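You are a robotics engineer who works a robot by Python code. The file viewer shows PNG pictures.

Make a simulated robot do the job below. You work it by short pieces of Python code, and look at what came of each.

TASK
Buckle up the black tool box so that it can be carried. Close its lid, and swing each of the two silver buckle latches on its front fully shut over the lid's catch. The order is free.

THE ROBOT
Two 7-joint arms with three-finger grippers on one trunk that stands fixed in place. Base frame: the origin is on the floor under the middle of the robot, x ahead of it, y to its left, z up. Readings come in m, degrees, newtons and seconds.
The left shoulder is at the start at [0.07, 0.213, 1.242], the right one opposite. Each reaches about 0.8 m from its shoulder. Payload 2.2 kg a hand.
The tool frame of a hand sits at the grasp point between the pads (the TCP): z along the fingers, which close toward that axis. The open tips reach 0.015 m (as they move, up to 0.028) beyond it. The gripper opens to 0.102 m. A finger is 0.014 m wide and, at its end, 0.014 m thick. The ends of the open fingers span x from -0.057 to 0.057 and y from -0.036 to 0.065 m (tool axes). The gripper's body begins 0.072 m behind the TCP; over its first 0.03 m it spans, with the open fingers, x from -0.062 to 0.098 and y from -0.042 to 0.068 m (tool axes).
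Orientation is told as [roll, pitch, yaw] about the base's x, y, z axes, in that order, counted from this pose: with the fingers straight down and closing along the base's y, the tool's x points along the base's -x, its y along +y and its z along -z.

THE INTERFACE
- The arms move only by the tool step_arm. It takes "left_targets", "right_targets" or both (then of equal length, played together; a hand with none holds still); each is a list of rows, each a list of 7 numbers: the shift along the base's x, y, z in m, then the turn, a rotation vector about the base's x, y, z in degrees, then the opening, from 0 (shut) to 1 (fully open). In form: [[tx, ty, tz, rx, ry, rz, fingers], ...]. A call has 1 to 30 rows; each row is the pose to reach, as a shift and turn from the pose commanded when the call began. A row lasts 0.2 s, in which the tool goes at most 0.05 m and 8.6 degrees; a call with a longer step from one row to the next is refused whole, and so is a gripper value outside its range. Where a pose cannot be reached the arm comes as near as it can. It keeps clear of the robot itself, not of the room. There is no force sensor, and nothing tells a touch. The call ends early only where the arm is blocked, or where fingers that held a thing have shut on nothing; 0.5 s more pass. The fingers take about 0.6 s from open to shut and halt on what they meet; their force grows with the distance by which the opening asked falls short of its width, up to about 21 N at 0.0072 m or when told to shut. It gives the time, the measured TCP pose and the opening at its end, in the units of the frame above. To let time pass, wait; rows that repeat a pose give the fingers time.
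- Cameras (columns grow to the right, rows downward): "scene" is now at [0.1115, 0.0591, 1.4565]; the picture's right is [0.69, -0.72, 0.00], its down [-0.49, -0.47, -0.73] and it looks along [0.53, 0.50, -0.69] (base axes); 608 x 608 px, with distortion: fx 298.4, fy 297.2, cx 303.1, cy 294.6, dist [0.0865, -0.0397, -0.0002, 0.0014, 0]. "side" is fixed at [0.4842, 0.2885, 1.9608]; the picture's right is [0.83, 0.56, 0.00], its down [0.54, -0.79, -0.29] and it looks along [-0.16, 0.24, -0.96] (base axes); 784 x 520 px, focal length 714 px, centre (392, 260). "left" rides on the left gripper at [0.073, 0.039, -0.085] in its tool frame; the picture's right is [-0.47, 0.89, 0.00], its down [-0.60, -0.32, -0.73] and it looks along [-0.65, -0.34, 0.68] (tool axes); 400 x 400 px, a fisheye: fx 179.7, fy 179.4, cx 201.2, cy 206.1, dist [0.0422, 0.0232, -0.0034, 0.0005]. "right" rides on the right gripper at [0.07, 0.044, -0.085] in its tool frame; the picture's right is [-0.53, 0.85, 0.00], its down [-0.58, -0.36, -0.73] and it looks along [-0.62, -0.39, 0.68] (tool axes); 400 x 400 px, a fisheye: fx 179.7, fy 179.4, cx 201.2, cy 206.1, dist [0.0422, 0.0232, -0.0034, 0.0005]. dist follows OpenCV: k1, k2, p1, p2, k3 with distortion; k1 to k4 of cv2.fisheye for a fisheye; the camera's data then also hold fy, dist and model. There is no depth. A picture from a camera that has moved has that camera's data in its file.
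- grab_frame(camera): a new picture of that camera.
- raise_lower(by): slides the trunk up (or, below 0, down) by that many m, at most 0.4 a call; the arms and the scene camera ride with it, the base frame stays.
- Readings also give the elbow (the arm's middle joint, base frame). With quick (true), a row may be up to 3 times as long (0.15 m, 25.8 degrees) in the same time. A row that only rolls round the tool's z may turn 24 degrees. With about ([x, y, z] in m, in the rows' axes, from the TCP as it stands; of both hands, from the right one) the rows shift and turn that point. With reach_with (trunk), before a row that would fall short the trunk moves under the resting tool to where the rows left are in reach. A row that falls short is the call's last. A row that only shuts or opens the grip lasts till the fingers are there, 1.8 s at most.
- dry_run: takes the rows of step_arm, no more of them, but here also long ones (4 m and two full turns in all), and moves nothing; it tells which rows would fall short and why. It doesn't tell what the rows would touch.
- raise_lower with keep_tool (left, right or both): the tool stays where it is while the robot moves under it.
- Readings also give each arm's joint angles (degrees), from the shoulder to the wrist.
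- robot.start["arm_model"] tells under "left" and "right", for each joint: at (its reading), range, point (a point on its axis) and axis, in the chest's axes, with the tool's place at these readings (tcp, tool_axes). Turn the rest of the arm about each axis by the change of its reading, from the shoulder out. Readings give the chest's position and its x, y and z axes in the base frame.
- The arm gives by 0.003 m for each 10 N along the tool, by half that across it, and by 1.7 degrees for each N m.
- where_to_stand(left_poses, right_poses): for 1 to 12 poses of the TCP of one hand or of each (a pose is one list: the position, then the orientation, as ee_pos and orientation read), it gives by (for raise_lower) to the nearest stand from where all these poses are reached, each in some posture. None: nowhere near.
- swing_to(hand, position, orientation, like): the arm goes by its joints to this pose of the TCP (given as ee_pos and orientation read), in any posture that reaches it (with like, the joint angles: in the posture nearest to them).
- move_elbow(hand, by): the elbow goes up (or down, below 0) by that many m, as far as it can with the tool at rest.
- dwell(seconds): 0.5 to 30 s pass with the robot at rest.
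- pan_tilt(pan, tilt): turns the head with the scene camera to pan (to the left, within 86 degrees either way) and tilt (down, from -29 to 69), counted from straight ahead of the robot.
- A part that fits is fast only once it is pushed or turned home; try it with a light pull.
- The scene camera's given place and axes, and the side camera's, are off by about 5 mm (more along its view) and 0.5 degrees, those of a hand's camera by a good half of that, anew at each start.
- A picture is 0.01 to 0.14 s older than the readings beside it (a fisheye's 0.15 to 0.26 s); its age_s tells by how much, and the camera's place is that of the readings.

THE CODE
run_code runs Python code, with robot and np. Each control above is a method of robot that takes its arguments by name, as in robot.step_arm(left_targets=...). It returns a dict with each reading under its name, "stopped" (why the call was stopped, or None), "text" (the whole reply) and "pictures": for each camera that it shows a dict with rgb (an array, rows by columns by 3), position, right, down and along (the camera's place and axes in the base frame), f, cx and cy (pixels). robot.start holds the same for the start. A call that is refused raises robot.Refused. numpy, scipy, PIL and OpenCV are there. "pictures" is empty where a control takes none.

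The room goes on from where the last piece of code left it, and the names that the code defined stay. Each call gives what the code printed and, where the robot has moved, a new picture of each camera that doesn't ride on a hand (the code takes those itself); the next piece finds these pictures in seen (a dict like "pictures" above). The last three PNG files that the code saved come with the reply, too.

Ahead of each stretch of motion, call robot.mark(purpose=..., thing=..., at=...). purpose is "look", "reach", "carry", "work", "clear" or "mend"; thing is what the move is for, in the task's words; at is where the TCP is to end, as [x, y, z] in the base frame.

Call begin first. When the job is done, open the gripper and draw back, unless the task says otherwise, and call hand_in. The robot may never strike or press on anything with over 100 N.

Request:
begin()

```text
The code runs in /workdir/runs/start0.
t: 0.0
left_ee_pos: [0.3629, 0.4217, 1.3077]
left_orientation: [0.0, -0.1, 0.1]
left_grip_width: 0.1
left_joint angles: [-0.6, 126.8, 19.1, 88.9, 128.0, -105.3, 10.8]
left_elbow: [0.0967, 0.4492, 1.4304]
right_ee_pos: [0.4092, 0.0609, 1.2796]
right_orientation: [-0.1, 0.0, 0.1]
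right_grip_width: 0.0994
right_joint angles: [115.6, 0.0, -73.7, 72.3, -68.9, 111.8, -99.9]
right_elbow: [0.3385, -0.1878, 1.3778]
trunk travel left (down, up): [-0.78, 0.16]
chest position: [0.0009, -0.0007, 1.2437]
chest axes: [[1.0, 0.0, 0.0], [0.0, 1.0, 0.0], [0.0, 0.0, 1.0]]
head pan, tilt: [43.8, 43.2]
at 0 s; pictures: scene, side
```

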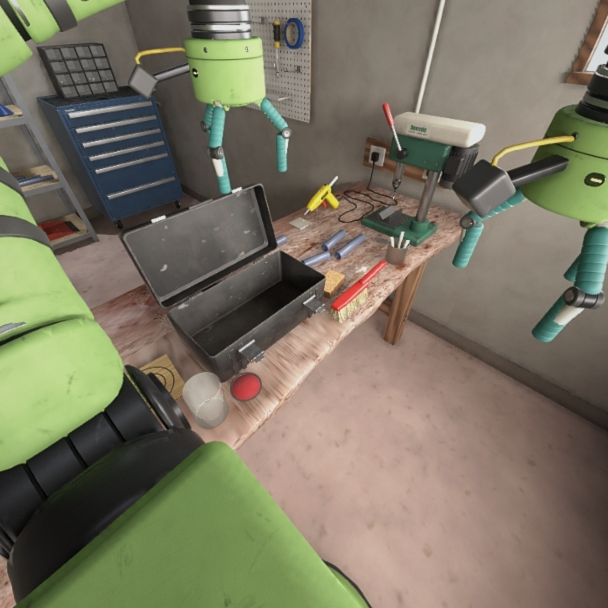

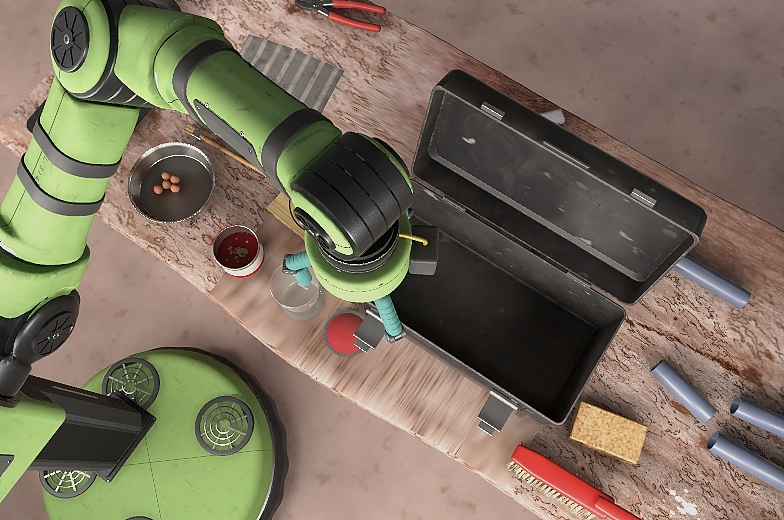

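```python
import cv2, json
from PIL import Image
s=robot.start
print({k:v for k,v in s.items() if k not in('pictures','text')})
P={}
for c in ['scene','side','left','right']:
    r=robot.grab_frame(camera=c); P[c]=r['pictures'][c]
    print(c,{k:v for k,v in P[c].items() if k!='rgb'})
def crop(p,box,sc,name):
    im=Image.fromarray(p['rgb'] if isinstance(p,dict) else p).crop(box); im=im.resize((int(im.width*sc),int(im.height*sc)),Image.BICUBIC); im.save(name)
crop(P['scene'],(100,160,380,420),4,'a.png')
crop(P['side'],(330,50,730,450),2.6,'b.png')
crop(P['left'],(0,0,400,400),2.5,'c.png')
```

```text
{'stopped': None, 't': 0.0, 'left_ee_pos': [0.3629, 0.4217, 1.3077], 'left_orientation': [0.0, -0.1, 0.1], 'left_grip_width': 0.1, 'left_joint angles': [-0.6, 126.8, 19.1, 88.9, 128.0, -105.3, 10.8], 'left_elbow': [0.0967, 0.4492, 1.4304], 'right_ee_pos': [0.4092, 0.0609, 1.2796], 'right_orientation': [-0.1, 0.0, 0.1], 'right_grip_width': 0.0994, 'right_joint angles': [115.6, 0.0, -73.7, 72.3, -68.9, 111.8, -99.9], 'right_elbow': [0.3385, -0.1878, 1.3778], 'trunk travel left (down, up)': [-0.78, 0.16], 'chest position': [0.0009, -0.0007, 1.2437], 'chest axes': [[1.0, 0.0, 0.0], [0.0, 1.0, 0.0], [0.0, 0.0, 1.0]], 'head pan, tilt': [43.8, 43.2], 'arm_model': {'left': {'at': [-0.57, 126.79, 19.08, 88.86, 127.99, -105.27, 10.82], 'range': [[-66.0, 170.0], [-23.0, 147.0], [-147.0, 147.0], [2.0, 144.0], [-164.0, 164.0], [-115.0, 115.0], [-172.0, 172.0]], 'point': [[0.07, 0.1462, 0.0], [0.07, 0.2133, 0.0], [0.0706, 0.2857, 0.0542], [0.099, 0.4492, 0.1879], [0.1831, 0.4563, 0.2285], [0.3625, 0.4222, 0.2785], [0.3625, 0.4222, 0.2235]], 'axis': [[0.0, -1.0, 0.0], [1.0, 0.0, -0.01], [-0.006, -0.8008, -0.5989], [0.3193, 0.566, -0.7601], [-0.9476, 0.1798, -0.2641], [-0.1864, -0.9825, -0.0001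], [-0.0008, 0.0, 1.0]], 'slides': [False, False, False, False, False, False, False], 'tcp': [0.3627, 0.4222, 0.065], 'tool_axes': [[-1.0, -0.0014, -0.0008], [-0.0014, 1.0, 0.0], [0.0008, 0.0, -1.0]]}, 'right': {'at': [115.57, 0.01, -73.71, 72.31, -68.88, 111.81, -99.87], 'range': [[-66.0, 170.0], [-23.0, 147.0], [-147.0, 147.0], [2.0, 144.0], [-164.0, 164.0], [-115.0, 115.0], [-172.0, 172.0]], 'point': [[0.07, -0.1462, 0.0], [0.07, -0.2133, 0.0], [0.1516, -0.2133, 0.039], [0.3386, -0.1857, 0.1374], [0.3785, -0.1127, 0.1802], [0.4086, 0.0604, 0.2507], [0.4086, 0.0605, 0.1957]], 'axis': [[0.0, -1.0, 0.0], [0.4316, 0.0, -0.9021], [0.9021, -0.0001, 0.4316], [-0.4142, -0.2806, 0.8658], [0.1589, 0.9144, 0.3723], [-0.9853, 0.1711, 0.0002], [0.0, 0.0008, -1.0]], 'slides': [False, False, False, False, False, False, False], 'tcp': [0.4086, 0.0606, 0.0372], 'tool_axes': [[-1.0, -0.0003, 0.0], [-0.0003, 1.0, 0.0008], [0.0, 0.0008, -1.0]]}}}
scene {'position': array([0.1115, 0.0591, 1.4565]), 'right': array([ 0.6924, -0.7215,  0.    ]), 'down': array([-0.4943, -0.4744, -0.7285]), 'along': array([ 0.5256,  0.5044, -0.6851]), 'f': 298.4, 'cx': 303.1, 'cy': 294.6, 'fy': 297.2, 'dist': array([ 0.0865, -0.0397, -0.0002,  0.0014,  0.    ]), 'model': 'radial', 'age_s': 0.036}
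side {'position': array([0.4842, 0.2885, 1.9608]), 'right': array([0.8289, 0.5595, 0.    ]), 'down': array([ 0.536 , -0.794 , -0.2869]), 'along': array([-0.1605,  0.2378, -0.958 ]), 'f': 714.3, 'cx': 392.0, 'cy': 260.0, 'age_s': 0.073}
left {'position': array([0.2895, 0.4612, 1.39  ]), 'right': array([0.4634, 0.8862, 0.001 ]), 'down': array([ 0.6051, -0.3171,  0.7303]), 'along': array([ 0.6474, -0.3378, -0.6831]), 'f': 179.7, 'cx': 201.2, 'cy': 206.1, 'fy': 179.4, 'dist': array([ 0.0422,  0.0232, -0.0034,  0.0005]), 'model': 'fisheye', 'age_s': 0.198}
right {'position': array([0.3382, 0.1053, 1.3651]), 'right': array([5.349e-01, 8.449e-01, 2.000e-04]), 'down': array([ 0.5756, -0.3646,  0.7318]), 'along': array([ 0.6185, -0.3914, -0.6814]), 'f': 179.7, 'cx': 201.2, 'cy': 206.1, 'fy': 179.4, 'dist': array([ 0.0422,  0.0232, -0.0034,  0.0005]), 'model': 'fisheye', 'age_s': 0.201}
at 0 s; pictures: a.png, b.png, c.png
```

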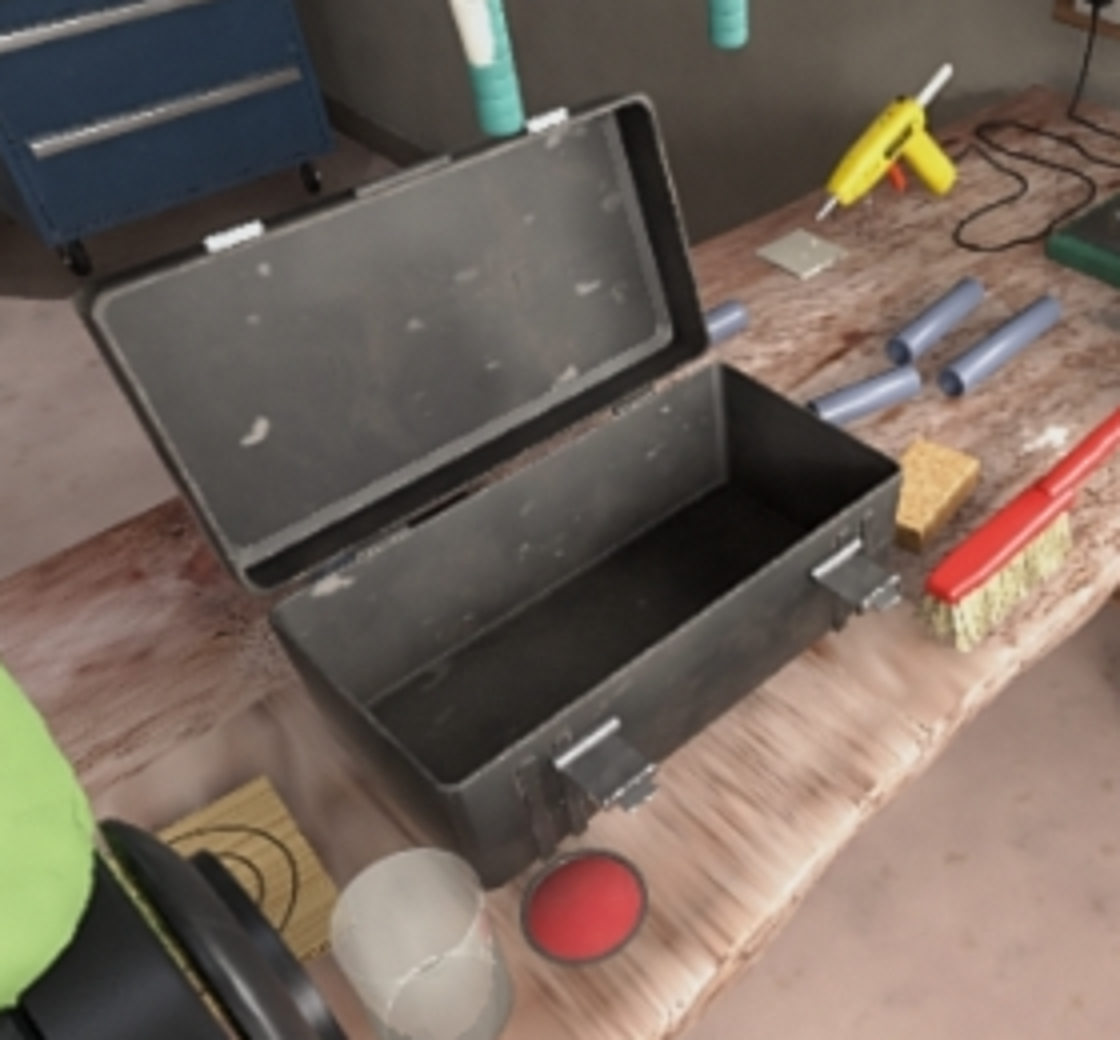

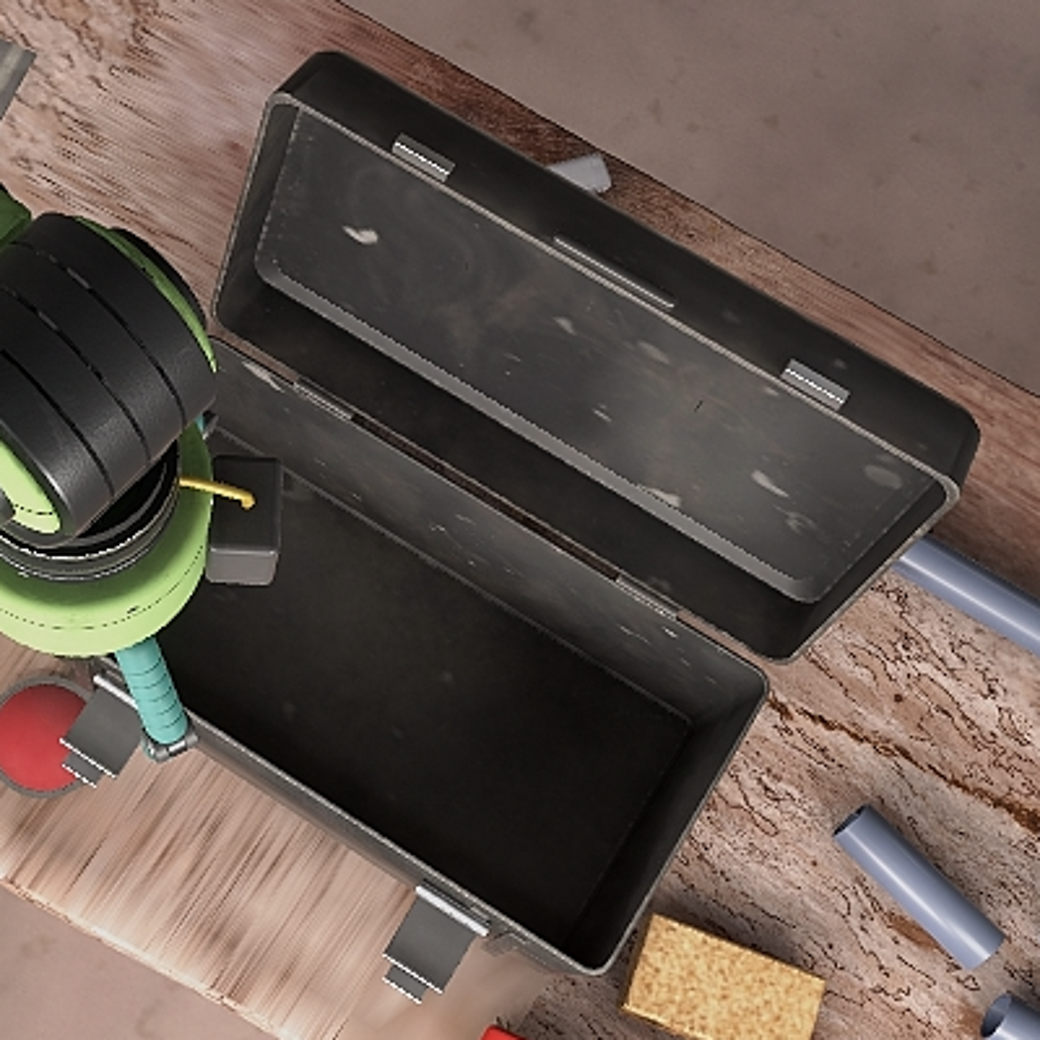

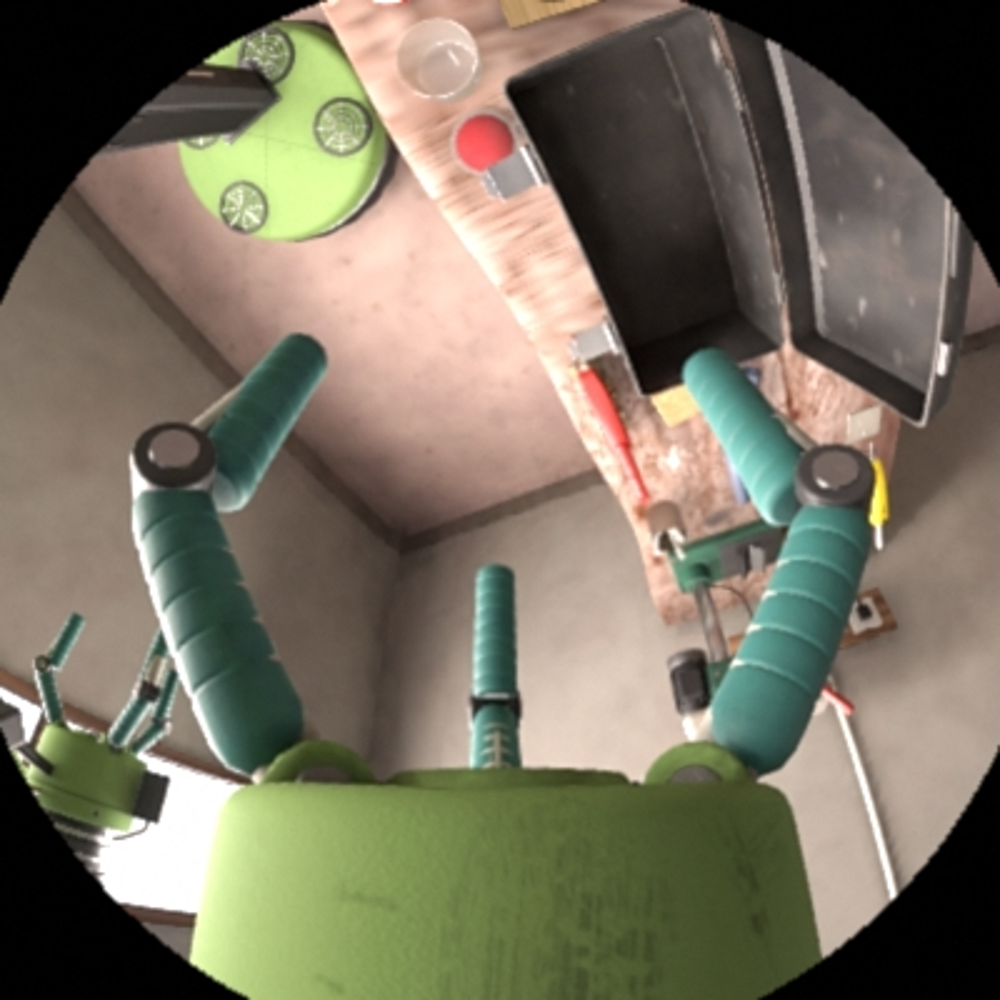

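```python
def K(p): return np.array([[p['f'],0,p['cx']],[0,p.get('fy',p['f']),p['cy']],[0,0,1.]])
def Rm(p): return np.array([p['right'],p['down'],p['along']])
def ray(p,uv):
    uv=np.array(uv,float).reshape(1,1,2)
    if p.get('model')=='fisheye': n=cv2.fisheye.undistortPoints(uv,K(p),np.array(p['dist']))[0,0]
    elif p.get('model')=='radial': n=cv2.undistortPoints(uv,K(p),np.array(p['dist']))[0,0]
    else: n=(uv[0,0]-[p['cx'],p['cy']])/p['f']
    d=Rm(p).T@np.array([n[0],n[1],1]); return np.array(p['position']),d/np.linalg.norm(d)
def proj(p,X):
    X=np.atleast_2d(np.array(X,float)); c=(X-p['position'])@Rm(p).T
    if p.get('model')=='fisheye':
        r=np.hypot(c[:,0],c[:,1]); th=np.arctan2(r,c[:,2]); k=p['dist']
        td=th*(1+k[0]*th**2+k[1]*th**4+k[2]*th**6+k[3]*th**8)
        return np.stack([p['f']*td*c[:,0]/r+p['cx'],p['fy']*td*c[:,1]/r+p['cy']],1)
    d=np.array(p['dist']) if p.get('model')=='radial' else np.zeros(5)
    return cv2.projectPoints(c.reshape(-1,1,3),np.zeros(3),np.zeros(3),K(p),d)[0].reshape(-1,2)
def tri(obs):
    A=np.zeros((3,3));b=np.zeros(3);rs=[]
    for p,uv in obs:
        o,d=ray(p,uv);M=np.eye(3)-np.outer(d,d);A+=M;b+=M@o;rs.append((o,M))
    X=np.linalg.solve(A,b); return X.round(4),[round(float(np.linalg.norm(M@(X-o))),4) for o,M in rs]
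def onz(p,uv,z):
    o,d=ray(p,uv); return o+d*(z-o[2])/d[2]
sc=lambda x,y:(P['scene'],(100+(x+.5)/4-.5,160+(y+.5)/4-.5))
sd=lambda x,y:(P['side'],(330+(x+.5)/2.6-.5,50+(y+.5)/2.6-.5))
lf=lambda x,y:(P['left'],((x+.5)/2.5-.5,(y+.5)/2.5-.5))
print('front far rim',tri([sc(898,466),sd(600,973),lf(641,396)]))
print('back far rim',tri([sc(720,363),sd(769,680),lf(783,345)]))
print('front near rim',tri([sc(447,789),lf(507,82)]))
print('back near rim',tri([sc(272,612),lf(712,12)]))
print('lid far top',tri([sc(645,96),sd(958,490),lf(925,424)]))
print('lid near top',tri([sc(92,300),sd(277,94)]))
print('catch near',tri([sc(234,237),sd(423,158)]))
print('catch far',tri([sc(547,120),sd(816,383),lf(944,358)]))
print('latch far hinge',tri([sc(836,561),sd(453,910),lf(610,338)]))
print('latch far tip',tri([sc(885,601),sd(404,989),lf(575,349)]))
print('latch near hinge',tri([sc(587,744),lf(533,166)]))
print('latch near tip',tri([sc(638,796),sd(79,774),lf(488,184)]))
print('near front bottom',tri([sc(490,888),sd(60,660)]))
print('ball',tri([sc(585,905),sd(42,738),lf(484,142)]))
crop(P['scene'],(215,320,285,390),14,'a.png')
crop(P['side'],(465,380,535,450),14,'b.png')
crop(P['right'],(0,0,400,400),2.5,'c.png')
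```

```text
front far rim (array([0.6466, 0.4841, 0.8893]), [0.0026, 0.003, 0.0043])
back far rim (array([0.6494, 0.6879, 0.8836]), [0.0034, 0.0016, 0.0018])
front near rim (array([0.2505, 0.4856, 0.8902]), [0.0054, 0.0054])
back near rim (array([0.2568, 0.6987, 0.8757]), [0.0038, 0.0038])
lid far top (array([0.6489, 0.7507, 1.0905]), [0.0036, 0.002, 0.0049])
lid near top (array([0.2525, 0.7408, 1.0967]), [0.0019, 0.0019])
catch near (array([0.3367, 0.7499, 1.0987]), [0.0029, 0.0029])
catch far (array([0.5642, 0.7549, 1.0981]), [0.0044, 0.0023, 0.003])
latch far hinge (array([0.5642, 0.4726, 0.858 ]), [0.0011, 0.0012, 0.002])
latch far tip (array([0.5639, 0.423 , 0.8509]), [0.0022, 0.0033, 0.0027])
latch near hinge (array([0.3359, 0.472 , 0.8615]), [0.0037, 0.0037])
latch near tip (array([0.3345, 0.42  , 0.8576]), [0.0033, 0.0042, 0.0065])
near front bottom (array([0.2672, 0.4869, 0.7656]), [0.0059, 0.0059])
ball (array([0.2915, 0.4345, 0.7729]), [0.0037, 0.0024, 0.0057])
at 0 s; pictures: a.png, b.png, c.png
```

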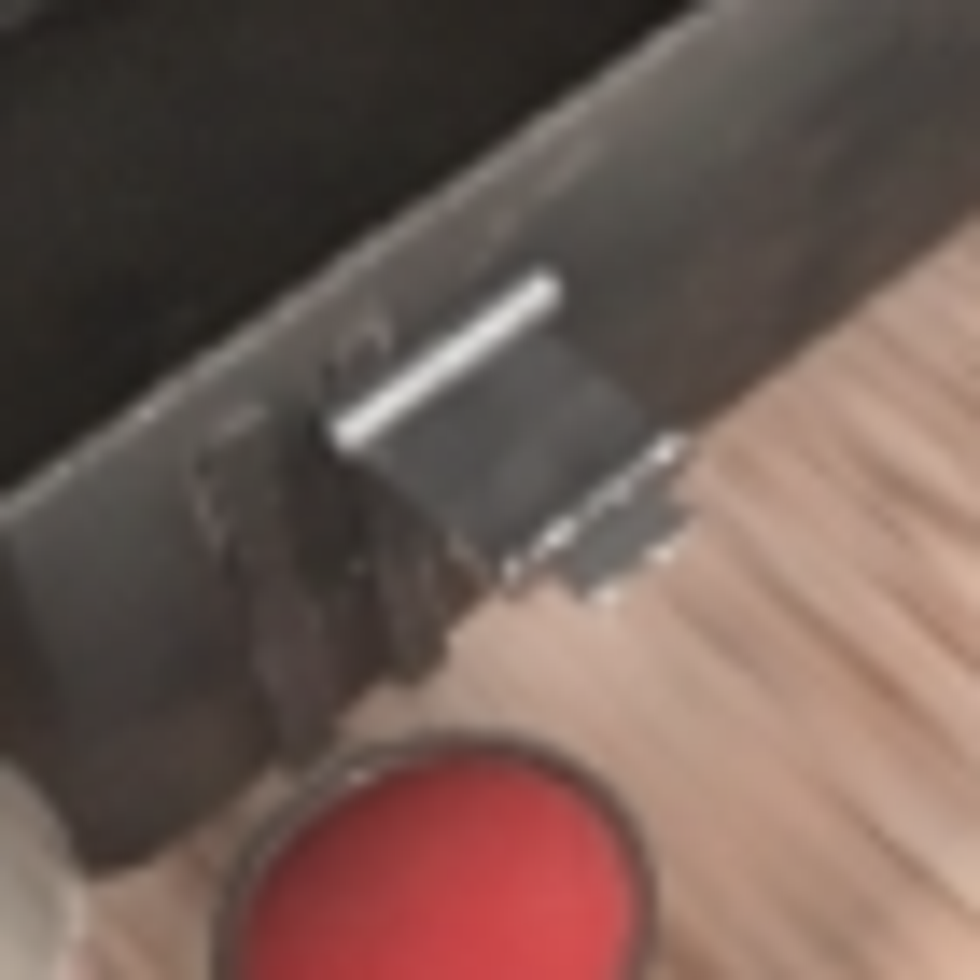

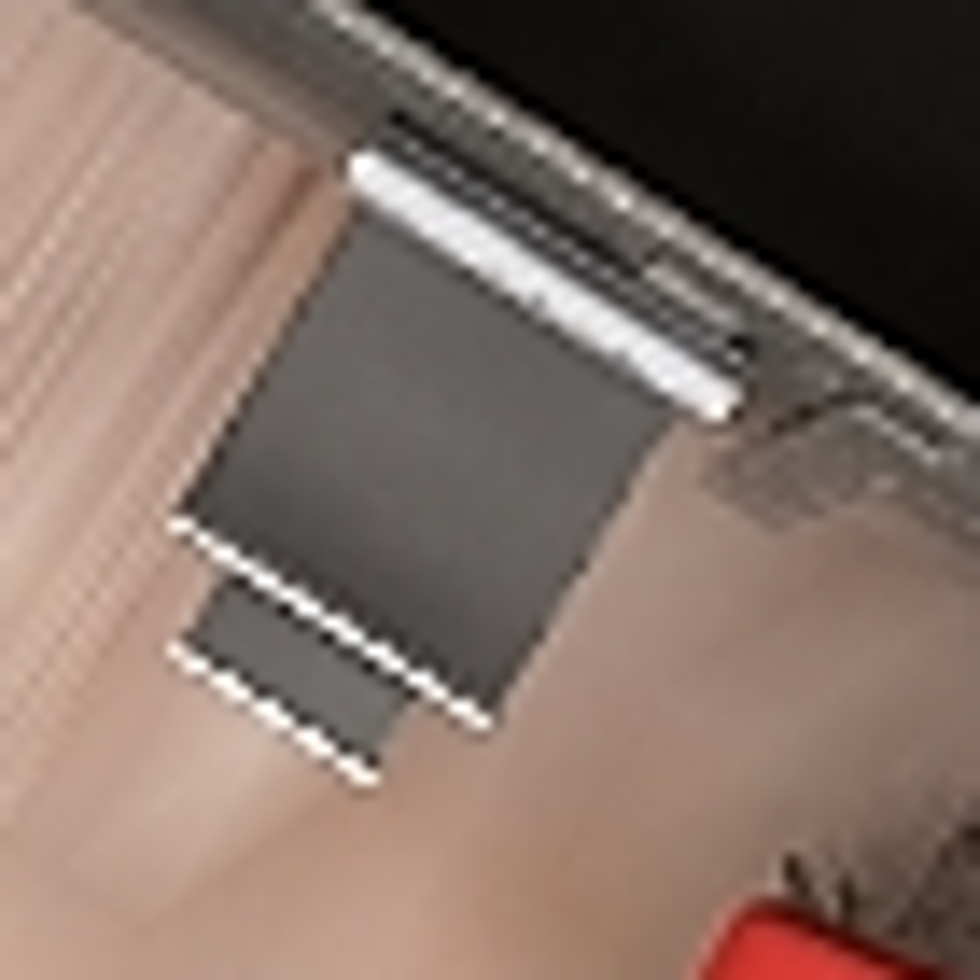

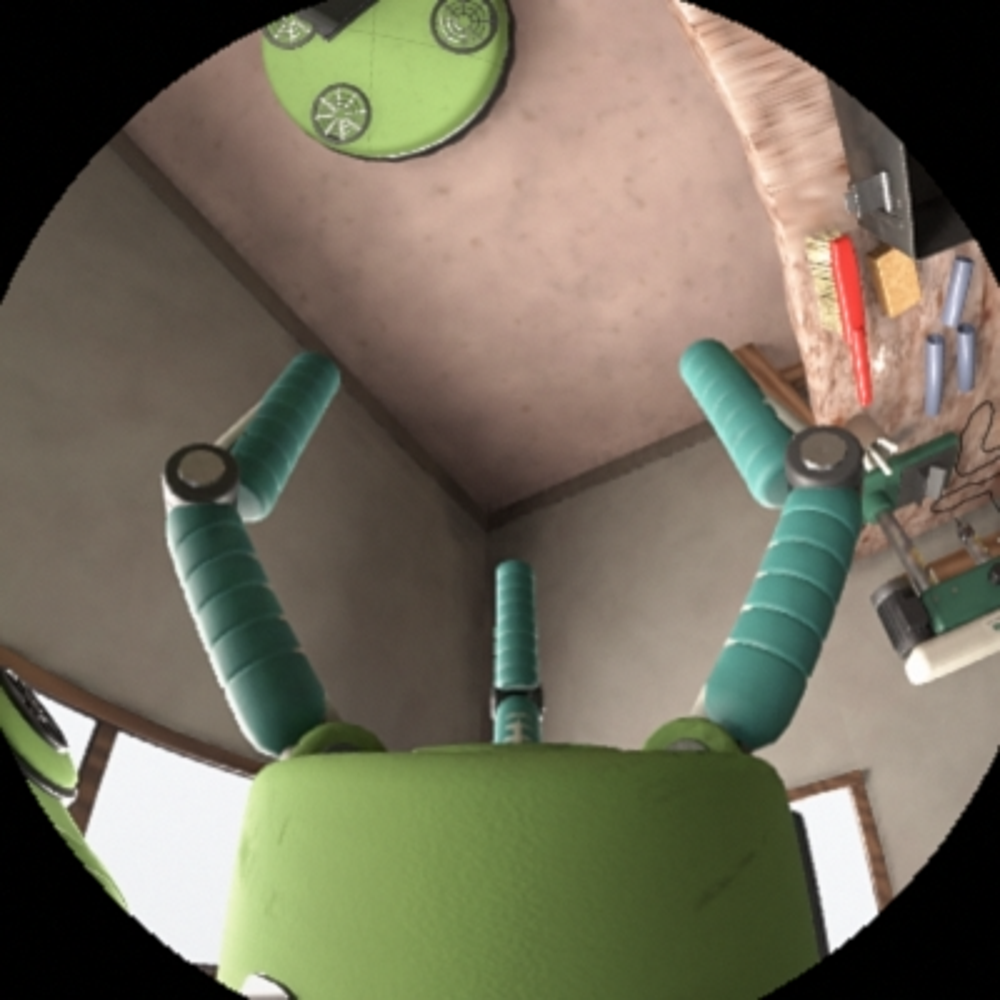

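```python
def onplane(p,uv,X0,n):
    o,d=ray(p,uv); n=np.array(n); return o+d*((np.array(X0)-o)@n)/(d@n)
def gam(p,g=0.6): return (255*(p['rgb']/255.)**g).astype(np.uint8)
crop(gam(P['side']),(400,55,600,235),5.5,'a.png')
crop(gam(P['side']),(540,140,720,340),5.5,'b.png')
crop(gam(P['left']),(260,0,400,190),6,'c.png')
```

```text
at 0 s; pictures: a.png, b.png, c.png
```

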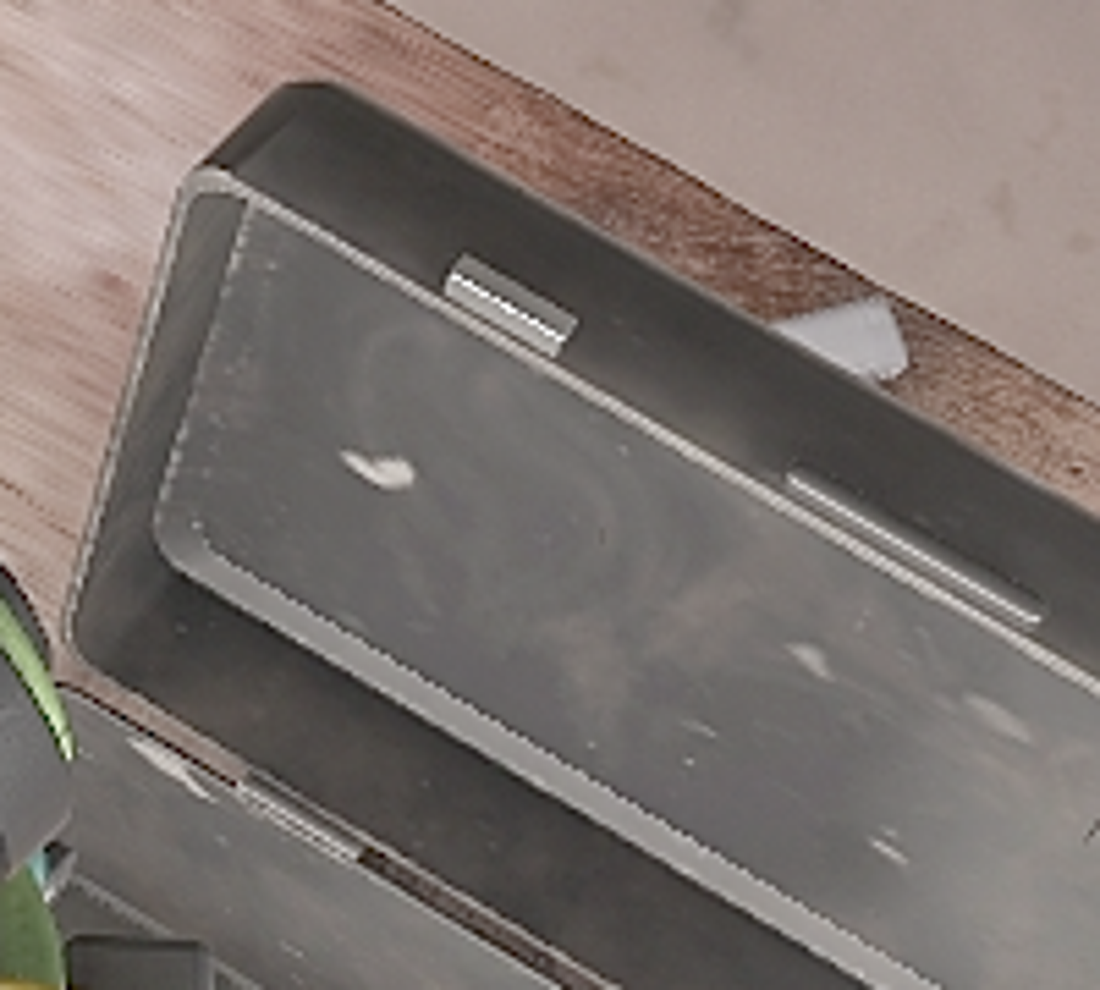

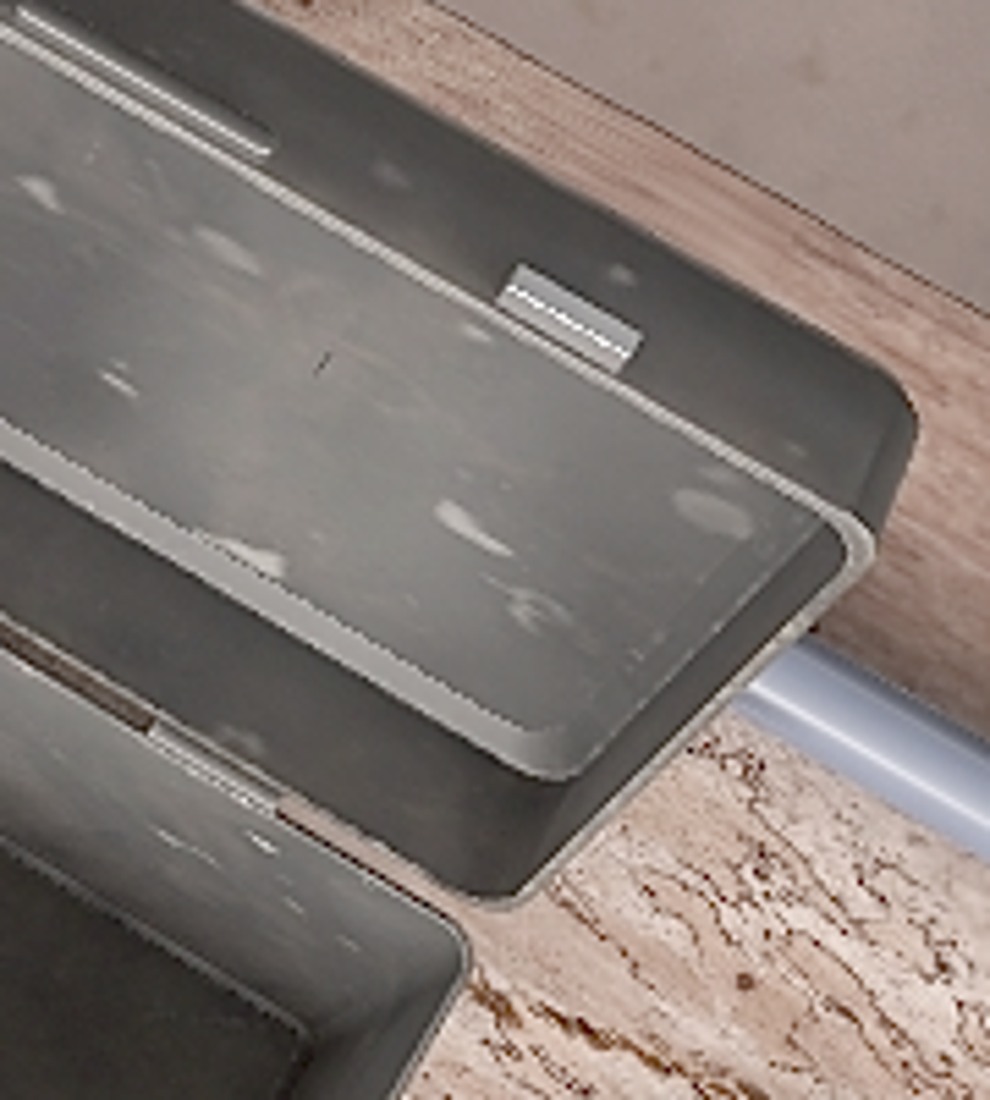

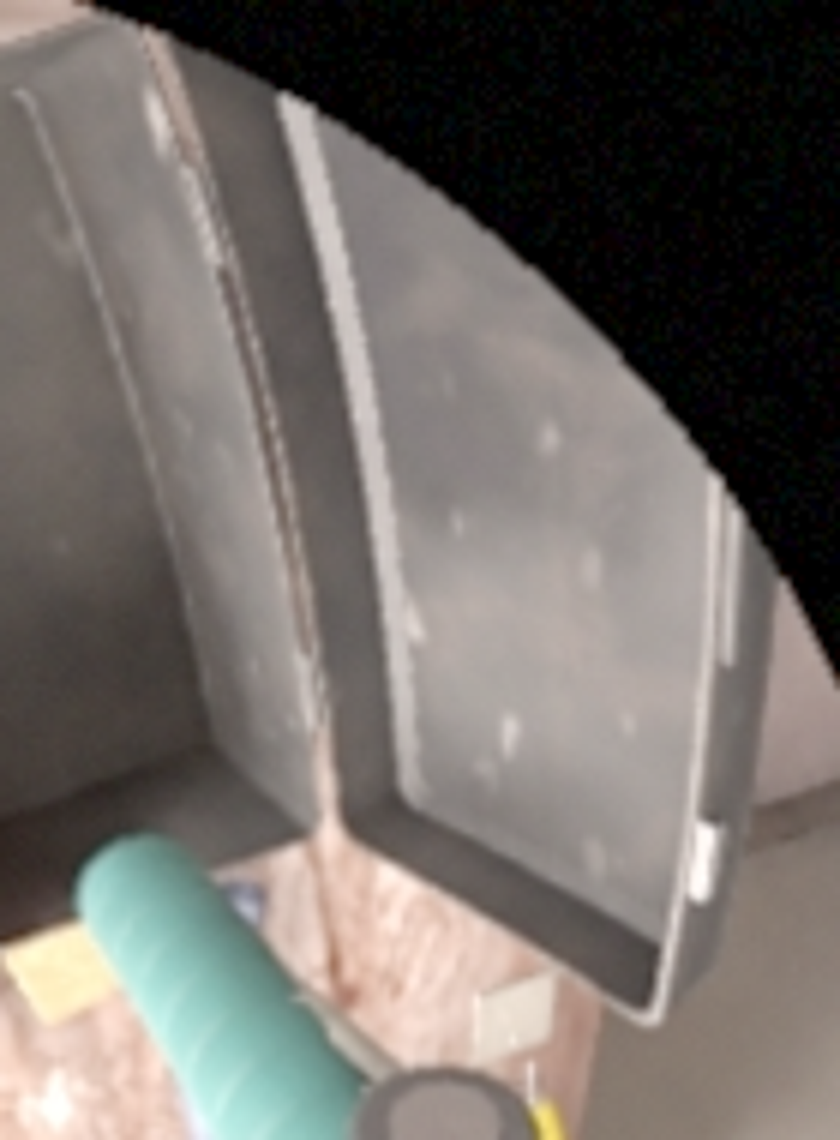

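```python
def cp(p,x0,y0,s): return lambda x,y:(p,(x0+(x+.5)/s-.5,y0+(y+.5)/s-.5))
A=cp(P['side'],400,55,5.5);B=cp(P['side'],540,140,5.5);C=cp(P['left'],260,0,6)
print('hinge near inner end',tri([A(362,852),C(222,265),sc(410,522)]))
print('hinge far inner end',tri([B(153,727),C(310,655),sc(612,412)]))
print('lip far end',tri([A(1040,617),C(729,660),sc(450,158)]))
print('lip near end',tri([A(790,478),sc(357,193)]))
print('lid spot1',tri([A(382,470),sc(256,432)]))
print('lid spot2',tri([B(470,528),C(510,732),sc(587,288)]))
print('lid spot3',tri([A(810,660),C(548,437),sc(415,324)]))
print('lid spot4',tri([B(712,512),C(596,855),sc(610,203)]))
n=[0,0.26,0.966];X0=[0.45,0.747,1.095]
for nm,o in [('rim',A(300,218)),('rim',A(700,445)),('rim',B(750,455)),('top',A(400,122)),('top',A(950,432)),('top',B(800,325)),('nearcorner rim',A(200,168)),('nearcorner top',A(290,84)),('far c',B(876,545))]:
    print(nm,onplane(*o,X0,n).round(4))
n2=[0,0.966,-0.26]
for o in [A(172,220),A(120,420),A(66,620),B(830,608),B(530,898)]: print('side rim',onplane(*o,X0,n2).round(4))
print('floor corner',tri([B(305,1030),C(212,745),sc(727,485)]))
# clutter
S=lambda x,y:(P['scene'],(x,y)); D=lambda x,y:(P['side'],(x,y))
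print('beaker top',tri([S(202,390),D(295,286),lf(437,58)]))
print('sponge corner',tri([sc(978,458),D(647,429)]))
print('brush end',tri([sc(935,592),D(515,453),lf(585,373),(P['right'],(840/2.5,238/2.5))]))
print('can',onz(*D(238,250),0.82),'bowl',onz(*D(171,182),0.8))
print('bench edge',onz(*D(215,300),0.75),onz(*D(520,505),0.75),onz(*D(400,20),0.75))
# fingers in the side / scene pictures
print('finger tips',tri([S(225,190),D(306,282),lf(308,350)]),tri([S(282,168),lf(495,578)]))
for q in [(0.363,0.422-0.029,1.293),(0.313,0.393,1.293),(0.413,0.393,1.293),(0.363,0.48,1.293)]:
    print(q,proj(P['left'],q)*2.5,proj(P['scene'],q),proj(P['side'],q))
crop(P['scene'],(110,0,330,220),4.5,'a.png')
crop(P['scene'],(420,80,608,360),3.6,'b.png')
crop(P['side'],(250,180,460,380),5,'c.png')
```

```text
hinge near inner end (array([0.3564, 0.6868, 0.8977]), [0.0006, 0.0045, 0.005])
hinge far inner end (array([0.5424, 0.6923, 0.8896]), [0.0009, 0.0016, 0.0009])
lip far end (array([0.4839, 0.7531, 1.0982]), [0.0018, 0.004, 0.0048])
lip near end (array([0.4162, 0.749 , 1.0982]), [0.0026, 0.0026])
lid spot1 (array([0.3095, 0.7599, 0.9637]), [0.0022, 0.0022])
lid spot2 (array([0.5829, 0.7648, 0.9519]), [0.0013, 0.0024, 0.0032])
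lid spot3 (array([0.4377, 0.7691, 0.9838]), [0.001, 0.0033, 0.0038])
lid spot4 (array([0.6274, 0.7794, 1.0032]), [0.0012, 0.0023, 0.0024])
rim [0.2776 0.7455 1.0954]
rim [0.3913 0.7481 1.0947]
rim [0.6136 0.75   1.0942]
top [0.2811 0.7887 1.0838]
top [0.4392 0.7918 1.0829]
top [0.6098 0.7922 1.0828]
nearcorner rim [0.2497 0.743  1.0961]
nearcorner top [0.2528 0.7812 1.0858]
far c [0.6479 0.746  1.0953]
side rim [0.2449 0.7403 1.0699]
side rim [0.2461 0.7198 0.994 ]
side rim [0.2468 0.6963 0.9066]
side rim [0.6511 0.7399 1.0685]
side rim [0.6505 0.6981 0.9132]
floor corner (array([0.6389, 0.6755, 0.7672]), [0.0047, 0.0025, 0.0031])
beaker top (array([0.1965, 0.4398, 0.8724]), [0.0032, 0.0032, 0.0063])
sponge corner (array([0.7995, 0.5522, 0.778 ]), [0.0273, 0.0273])
brush end (array([0.619 , 0.4223, 0.826 ]), [0.0025, 0.0052, 0.0038, 0.0062])
can [0.0695932  0.44191274 0.82      ] bowl [-0.111421    0.47814862  0.8       ]
bench edge [0.06668642 0.3564886  0.75      ] [0.68120081 0.36382949 0.75      ] [0.018616   1.00638361 0.75      ]
finger tips (array([0.3119, 0.3919, 1.2861]), [0.0025, 0.0026, 0.0038]) (array([0.4142, 0.3922, 1.2892]), [0.0003, 0.0003])
(0.363, 0.39299999999999996, 1.293) [[417.05968701 499.89613525]] [[254.20228519 175.06861317]] [[348.14830077 305.58581519]]
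(0.313, 0.393, 1.293) [[307.09306532 377.39517161]] [[223.69785023 186.14021946]] [[305.88115046 277.39678596]]
(0.413, 0.393, 1.293) [[494.28319476 582.41852941]] [[280.99450083 165.16210618]] [[391.4189386  334.44409556]]
(0.363, 0.48, 1.293) [[698.33976787 390.72356784]] [[216.79594453 158.44811829]] [[398.77217186 234.23289341]]
at 0 s; pictures: a.png, b.png, c.png
```

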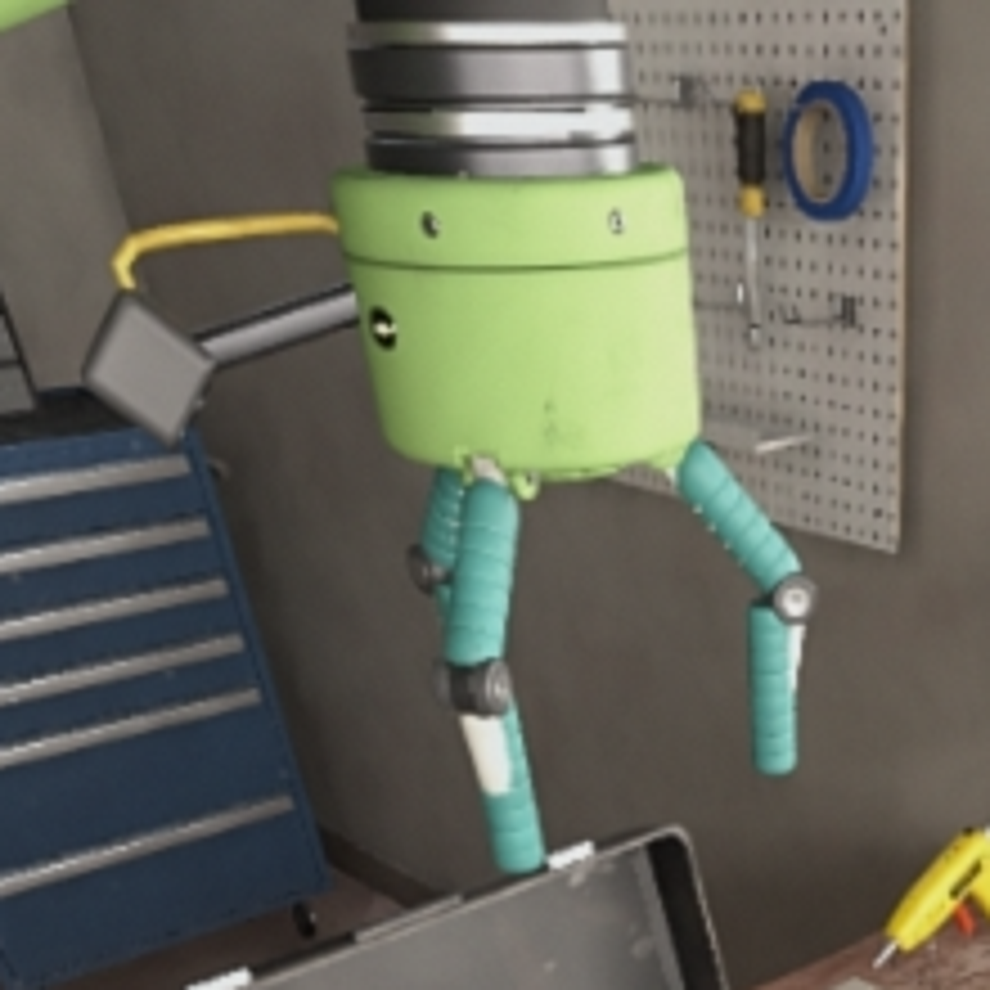

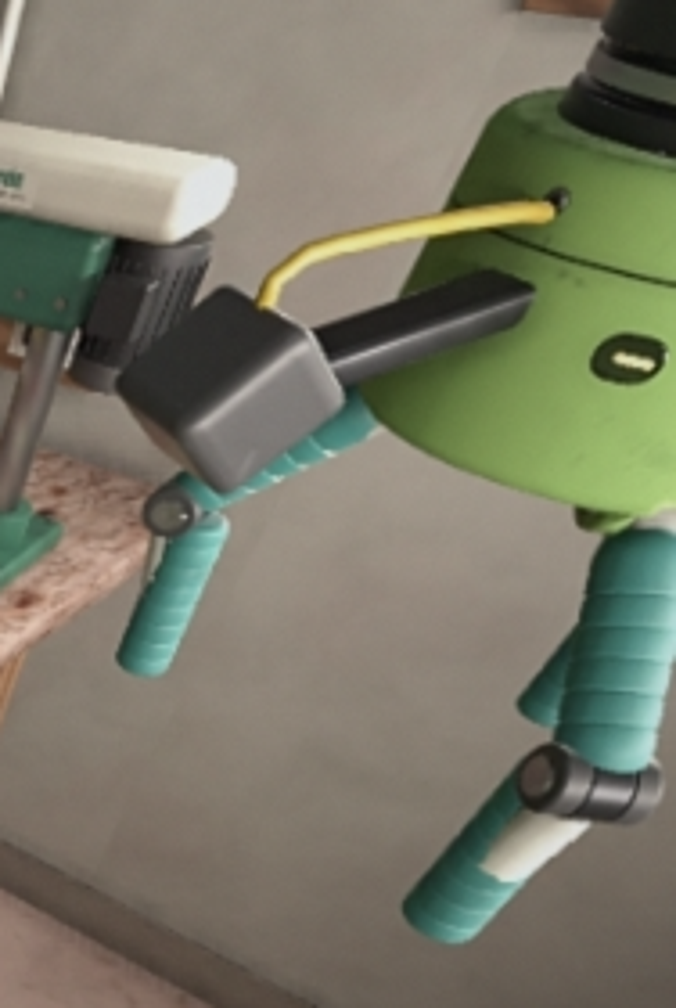

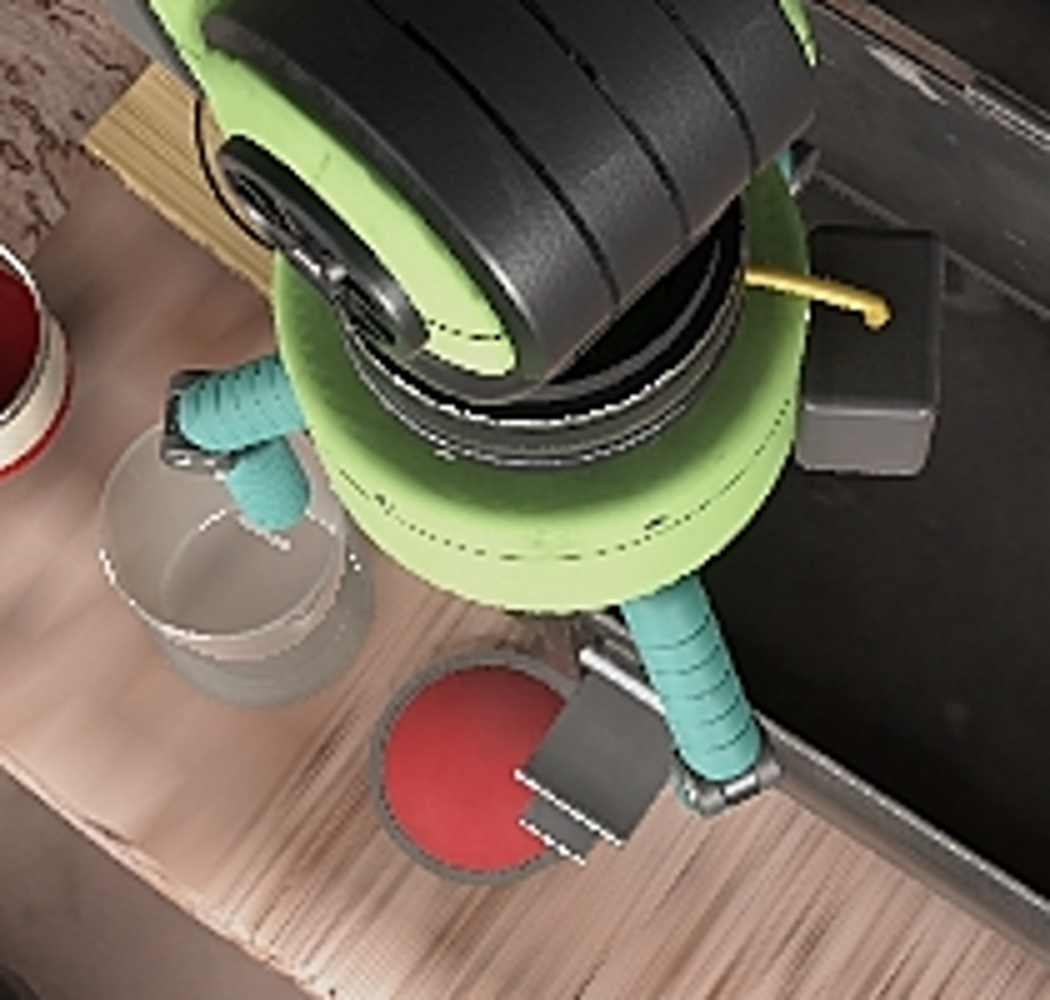

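```python
from scipy.spatial.transform import Rotation as Ro
H=np.array([0.691,0.890])
def lidpt(th,u,w):
    t=np.radians(th); return H+u*np.array([-np.cos(t),np.sin(t)])+w*np.array([np.sin(t),np.cos(t)])
def ax(phi):
    f=np.radians(phi); return np.array([np.sin(f),np.cos(f)]),np.array([np.cos(f),-np.sin(f)])
def pose(x,pt,phi,ty,tz,g=1.0):
    Y,Z=ax(phi); q=np.array(pt)-ty*Y-tz*Z
    return (np.array([x,q[0],q[1]]),Ro.from_euler('x',90-phi,degrees=True),g)
cmd=[np.array(s['left_ee_pos']),Ro.from_euler('xyz',s['left_orientation'],degrees=True),1.0]
def rows(ps): return [[*map(float,p-cmd[0]),*map(float,(R*cmd[1].inv()).as_rotvec(degrees=True)),float(g)] for p,R,g in ps]
def show(r): print({k:r[k] for k in ['stopped','t','left_ee_pos','left_orientation','left_grip_width','left_joint angles','left_elbow','chest position'] if k in r})
def go(ps,**k):
    r=robot.step_arm(left_targets=rows(ps),**k); show(r)
    if r['stopped'] is None: cmd[:]=list(ps[-1])
    else: print(r['text'])
    return r
X0=0.39
cage=pose(X0,lidpt(105,0.21,0.053),60,0.039,-0.012)
pre=pose(X0,lidpt(105,0.21,0.053),60,0.039,0.05)
arc=[pose(X0,lidpt(105,0.21,0.053),60,0.051,-0.012)]
for th,tz in [(98,-0.012),(90,-0.011),(82,-0.009),(74,-0.007)]: arc.append(pose(X0,lidpt(th,0.21,0.053),60,0.051,tz))
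for th,phi in [(60,55),(45,44),(30,31),(15,18),(5,10)]: arc.append(pose(X0,lidpt(th,0.21,0),phi,-0.022,-0.008))
lat=[pose(X0,(0.40,0.88),15,0,0.026,0),pose(0.336,(0.40,0.83),15,0,0.026,0),pose(0.336,(0.44,0.83),15,0,0.026,0),pose(0.336,(0.475,0.885),15,0,0.026,0),pose(0.45,(0.40,0.87),15,0,0.026,0),pose(0.562,(0.40,0.83),15,0,0.026,0),pose(0.562,(0.44,0.83),15,0,0.026,0),pose(0.562,(0.475,0.885),15,0,0.026,0)]
for p in [pre,cage]+arc+lat: print(p[0].round(3),p[1].as_euler('xyz',degrees=True).round(1))
print(robot.dry_run(left_targets=rows([pre,cage]+arc+lat))['text'])
```

```text
[0.39  0.738 1.103] [30.  0.  0.]
[0.39  0.769 1.049] [30.  0.  0.]
[0.39  0.758 1.043] [30.  0.  0.]
[0.39  0.735 1.055] [30.  0.  0.]
[0.39  0.705 1.065] [30.  0.  0.]
[0.39  0.675 1.072] [30.  0.  0.]
[0.39  0.643 1.075] [30.  0.  0.]
[0.39  0.609 1.078] [35.  0.  0.]
[0.39  0.564 1.049] [46.  0.  0.]
[0.39  0.527 1.01 ] [59.  0.  0.]
[0.39  0.503 0.963] [72.  0.  0.]
[0.39  0.493 0.929] [80.  0.  0.]
[0.39  0.375 0.887] [75.  0.  0.]
[0.336 0.375 0.837] [75.  0.  0.]
[0.336 0.415 0.837] [75.  0.  0.]
[0.336 0.45  0.892] [75.  0.  0.]
[0.45  0.375 0.877] [75.  0.  0.]
[0.562 0.375 0.837] [75.  0.  0.]
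[0.562 0.415 0.837] [75.  0.  0.]
[0.562 0.45  0.892] [75.  0.  0.]
left hand would fall short: row 11, 12, 13, 14, 15, 16, 17, 18, 19, 20 (row 11: joint 1, 2 at its end (1 is at the shoulder); short by 0.016 m and 4.0 degrees; another posture of the arm reaches the last pose; with reach_with the robot looks for a place from which the rows are in reach)
at 0 s; pictures: scene, side
```

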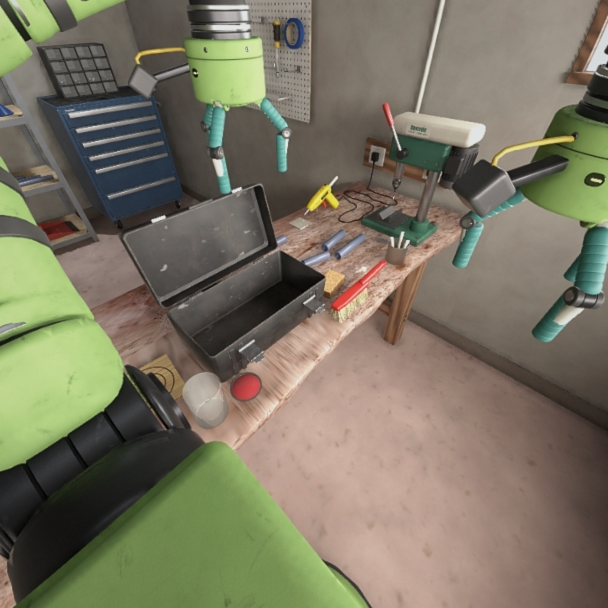

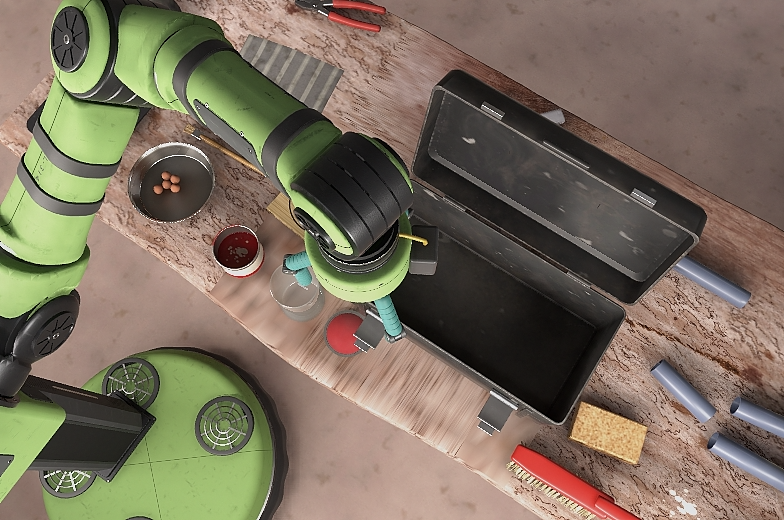

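```python
from scipy.optimize import least_squares
M=s['arm_model']['left'];q0=np.array(M['at']);rng=np.array(M['range']);PT=np.array(M['point']);AX=np.array(M['axis']);AX/=np.linalg.norm(AX,axis=1)[:,None]
TA=Ro.from_matrix(np.array(M['tool_axes']).T).as_matrix()
def fk(q,cz=1.2437):
    R=np.eye(3);t=np.array([0.0009,-0.0007,cz]);pts=[]
    for i in range(7):
        pts.append(R@PT[i]+t)
        Ri=Ro.from_rotvec(AX[i]*np.radians(q[i]-q0[i])).as_matrix()
        t=t+R@(PT[i]-Ri@PT[i]);R=R@Ri
    return R@np.array(M['tcp'])+t,R@TA,np.array(pts)
def ik(p,qs,cz=1.2437,w=2e-5):
    def f(q):
        x,R,_=fk(q,cz); return np.r_[x-p[0],0.2*(Ro.from_matrix(R)*p[1].inv()).as_rotvec(),w*(q-qs)]
    r=least_squares(f,np.clip(qs,rng[:,0]+1.1,rng[:,1]-1.1),bounds=(rng[:,0]+1,rng[:,1]-1)); return r.x,np.linalg.norm(r.fun[:6])
np.set_printoptions(suppress=True,linewidth=200)
rs=np.random.RandomState(0)
for nm,p in [('pre',pre),('end',arc[-1]),('l1',lat[1]),('l2',lat[5])]:
    sol=[]
    for i in range(40):
        q,e=ik(p,rs.uniform(rng[:,0],rng[:,1]),w=2e-6)
        if e<1e-3: sol.append(q)
    print(nm)
    for q in sorted(sol,key=lambda q:(q[5]>0,q[0])): print(q.round(0),fk(q)[2][3].round(3))
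q=q0.copy()
for p in [pre,cage]+arc:
    q,e=ik(p,q);print(q.round(0),round(e,4),fk(q)[2][3].round(3))
```

```text
pre
end
l1
l2
[  32.   47.   62.   11.  148. -110. -126.] 0.1511 [0.181 0.452 1.094]
[  28.   46.   67.   11.  147. -106. -126.] 0.1883 [0.17  0.446 1.078]
[  27.   45.   65.   11.  148. -107. -127.] 0.185 [0.171 0.444 1.075]
[  27.   45.   58.   11.  154. -111. -129.] 0.1675 [0.175 0.443 1.077]
[  28.   45.   47.   11.  163. -114. -131.] 0.1473 [0.18  0.441 1.078]
[  27.   43.   46.   16.  163. -114. -133.] 0.1279 [0.181 0.433 1.068]
[  25.   40.   45.   21.  163. -114. -134.] 0.1111 [0.182 0.424 1.057]
[  22.   39.   41.   28.  163. -114. -139.] 0.1016 [0.173 0.419 1.046]
[  13.   42.   29.   36.  163. -114. -155.] 0.1063 [0.144 0.424 1.04 ]
[   8.   49.   12.   39.  162. -114. -171.] 0.108 [0.125 0.444 1.055]
[   7.   45.   24.   45.  136. -114. -171.] 0.1154 [0.121 0.435 1.044]
[   7.   43.   29.   49.  122. -114. -171.] 0.1235 [0.12  0.429 1.037]
at 0 s; pictures: none, as the robot has not moved
```

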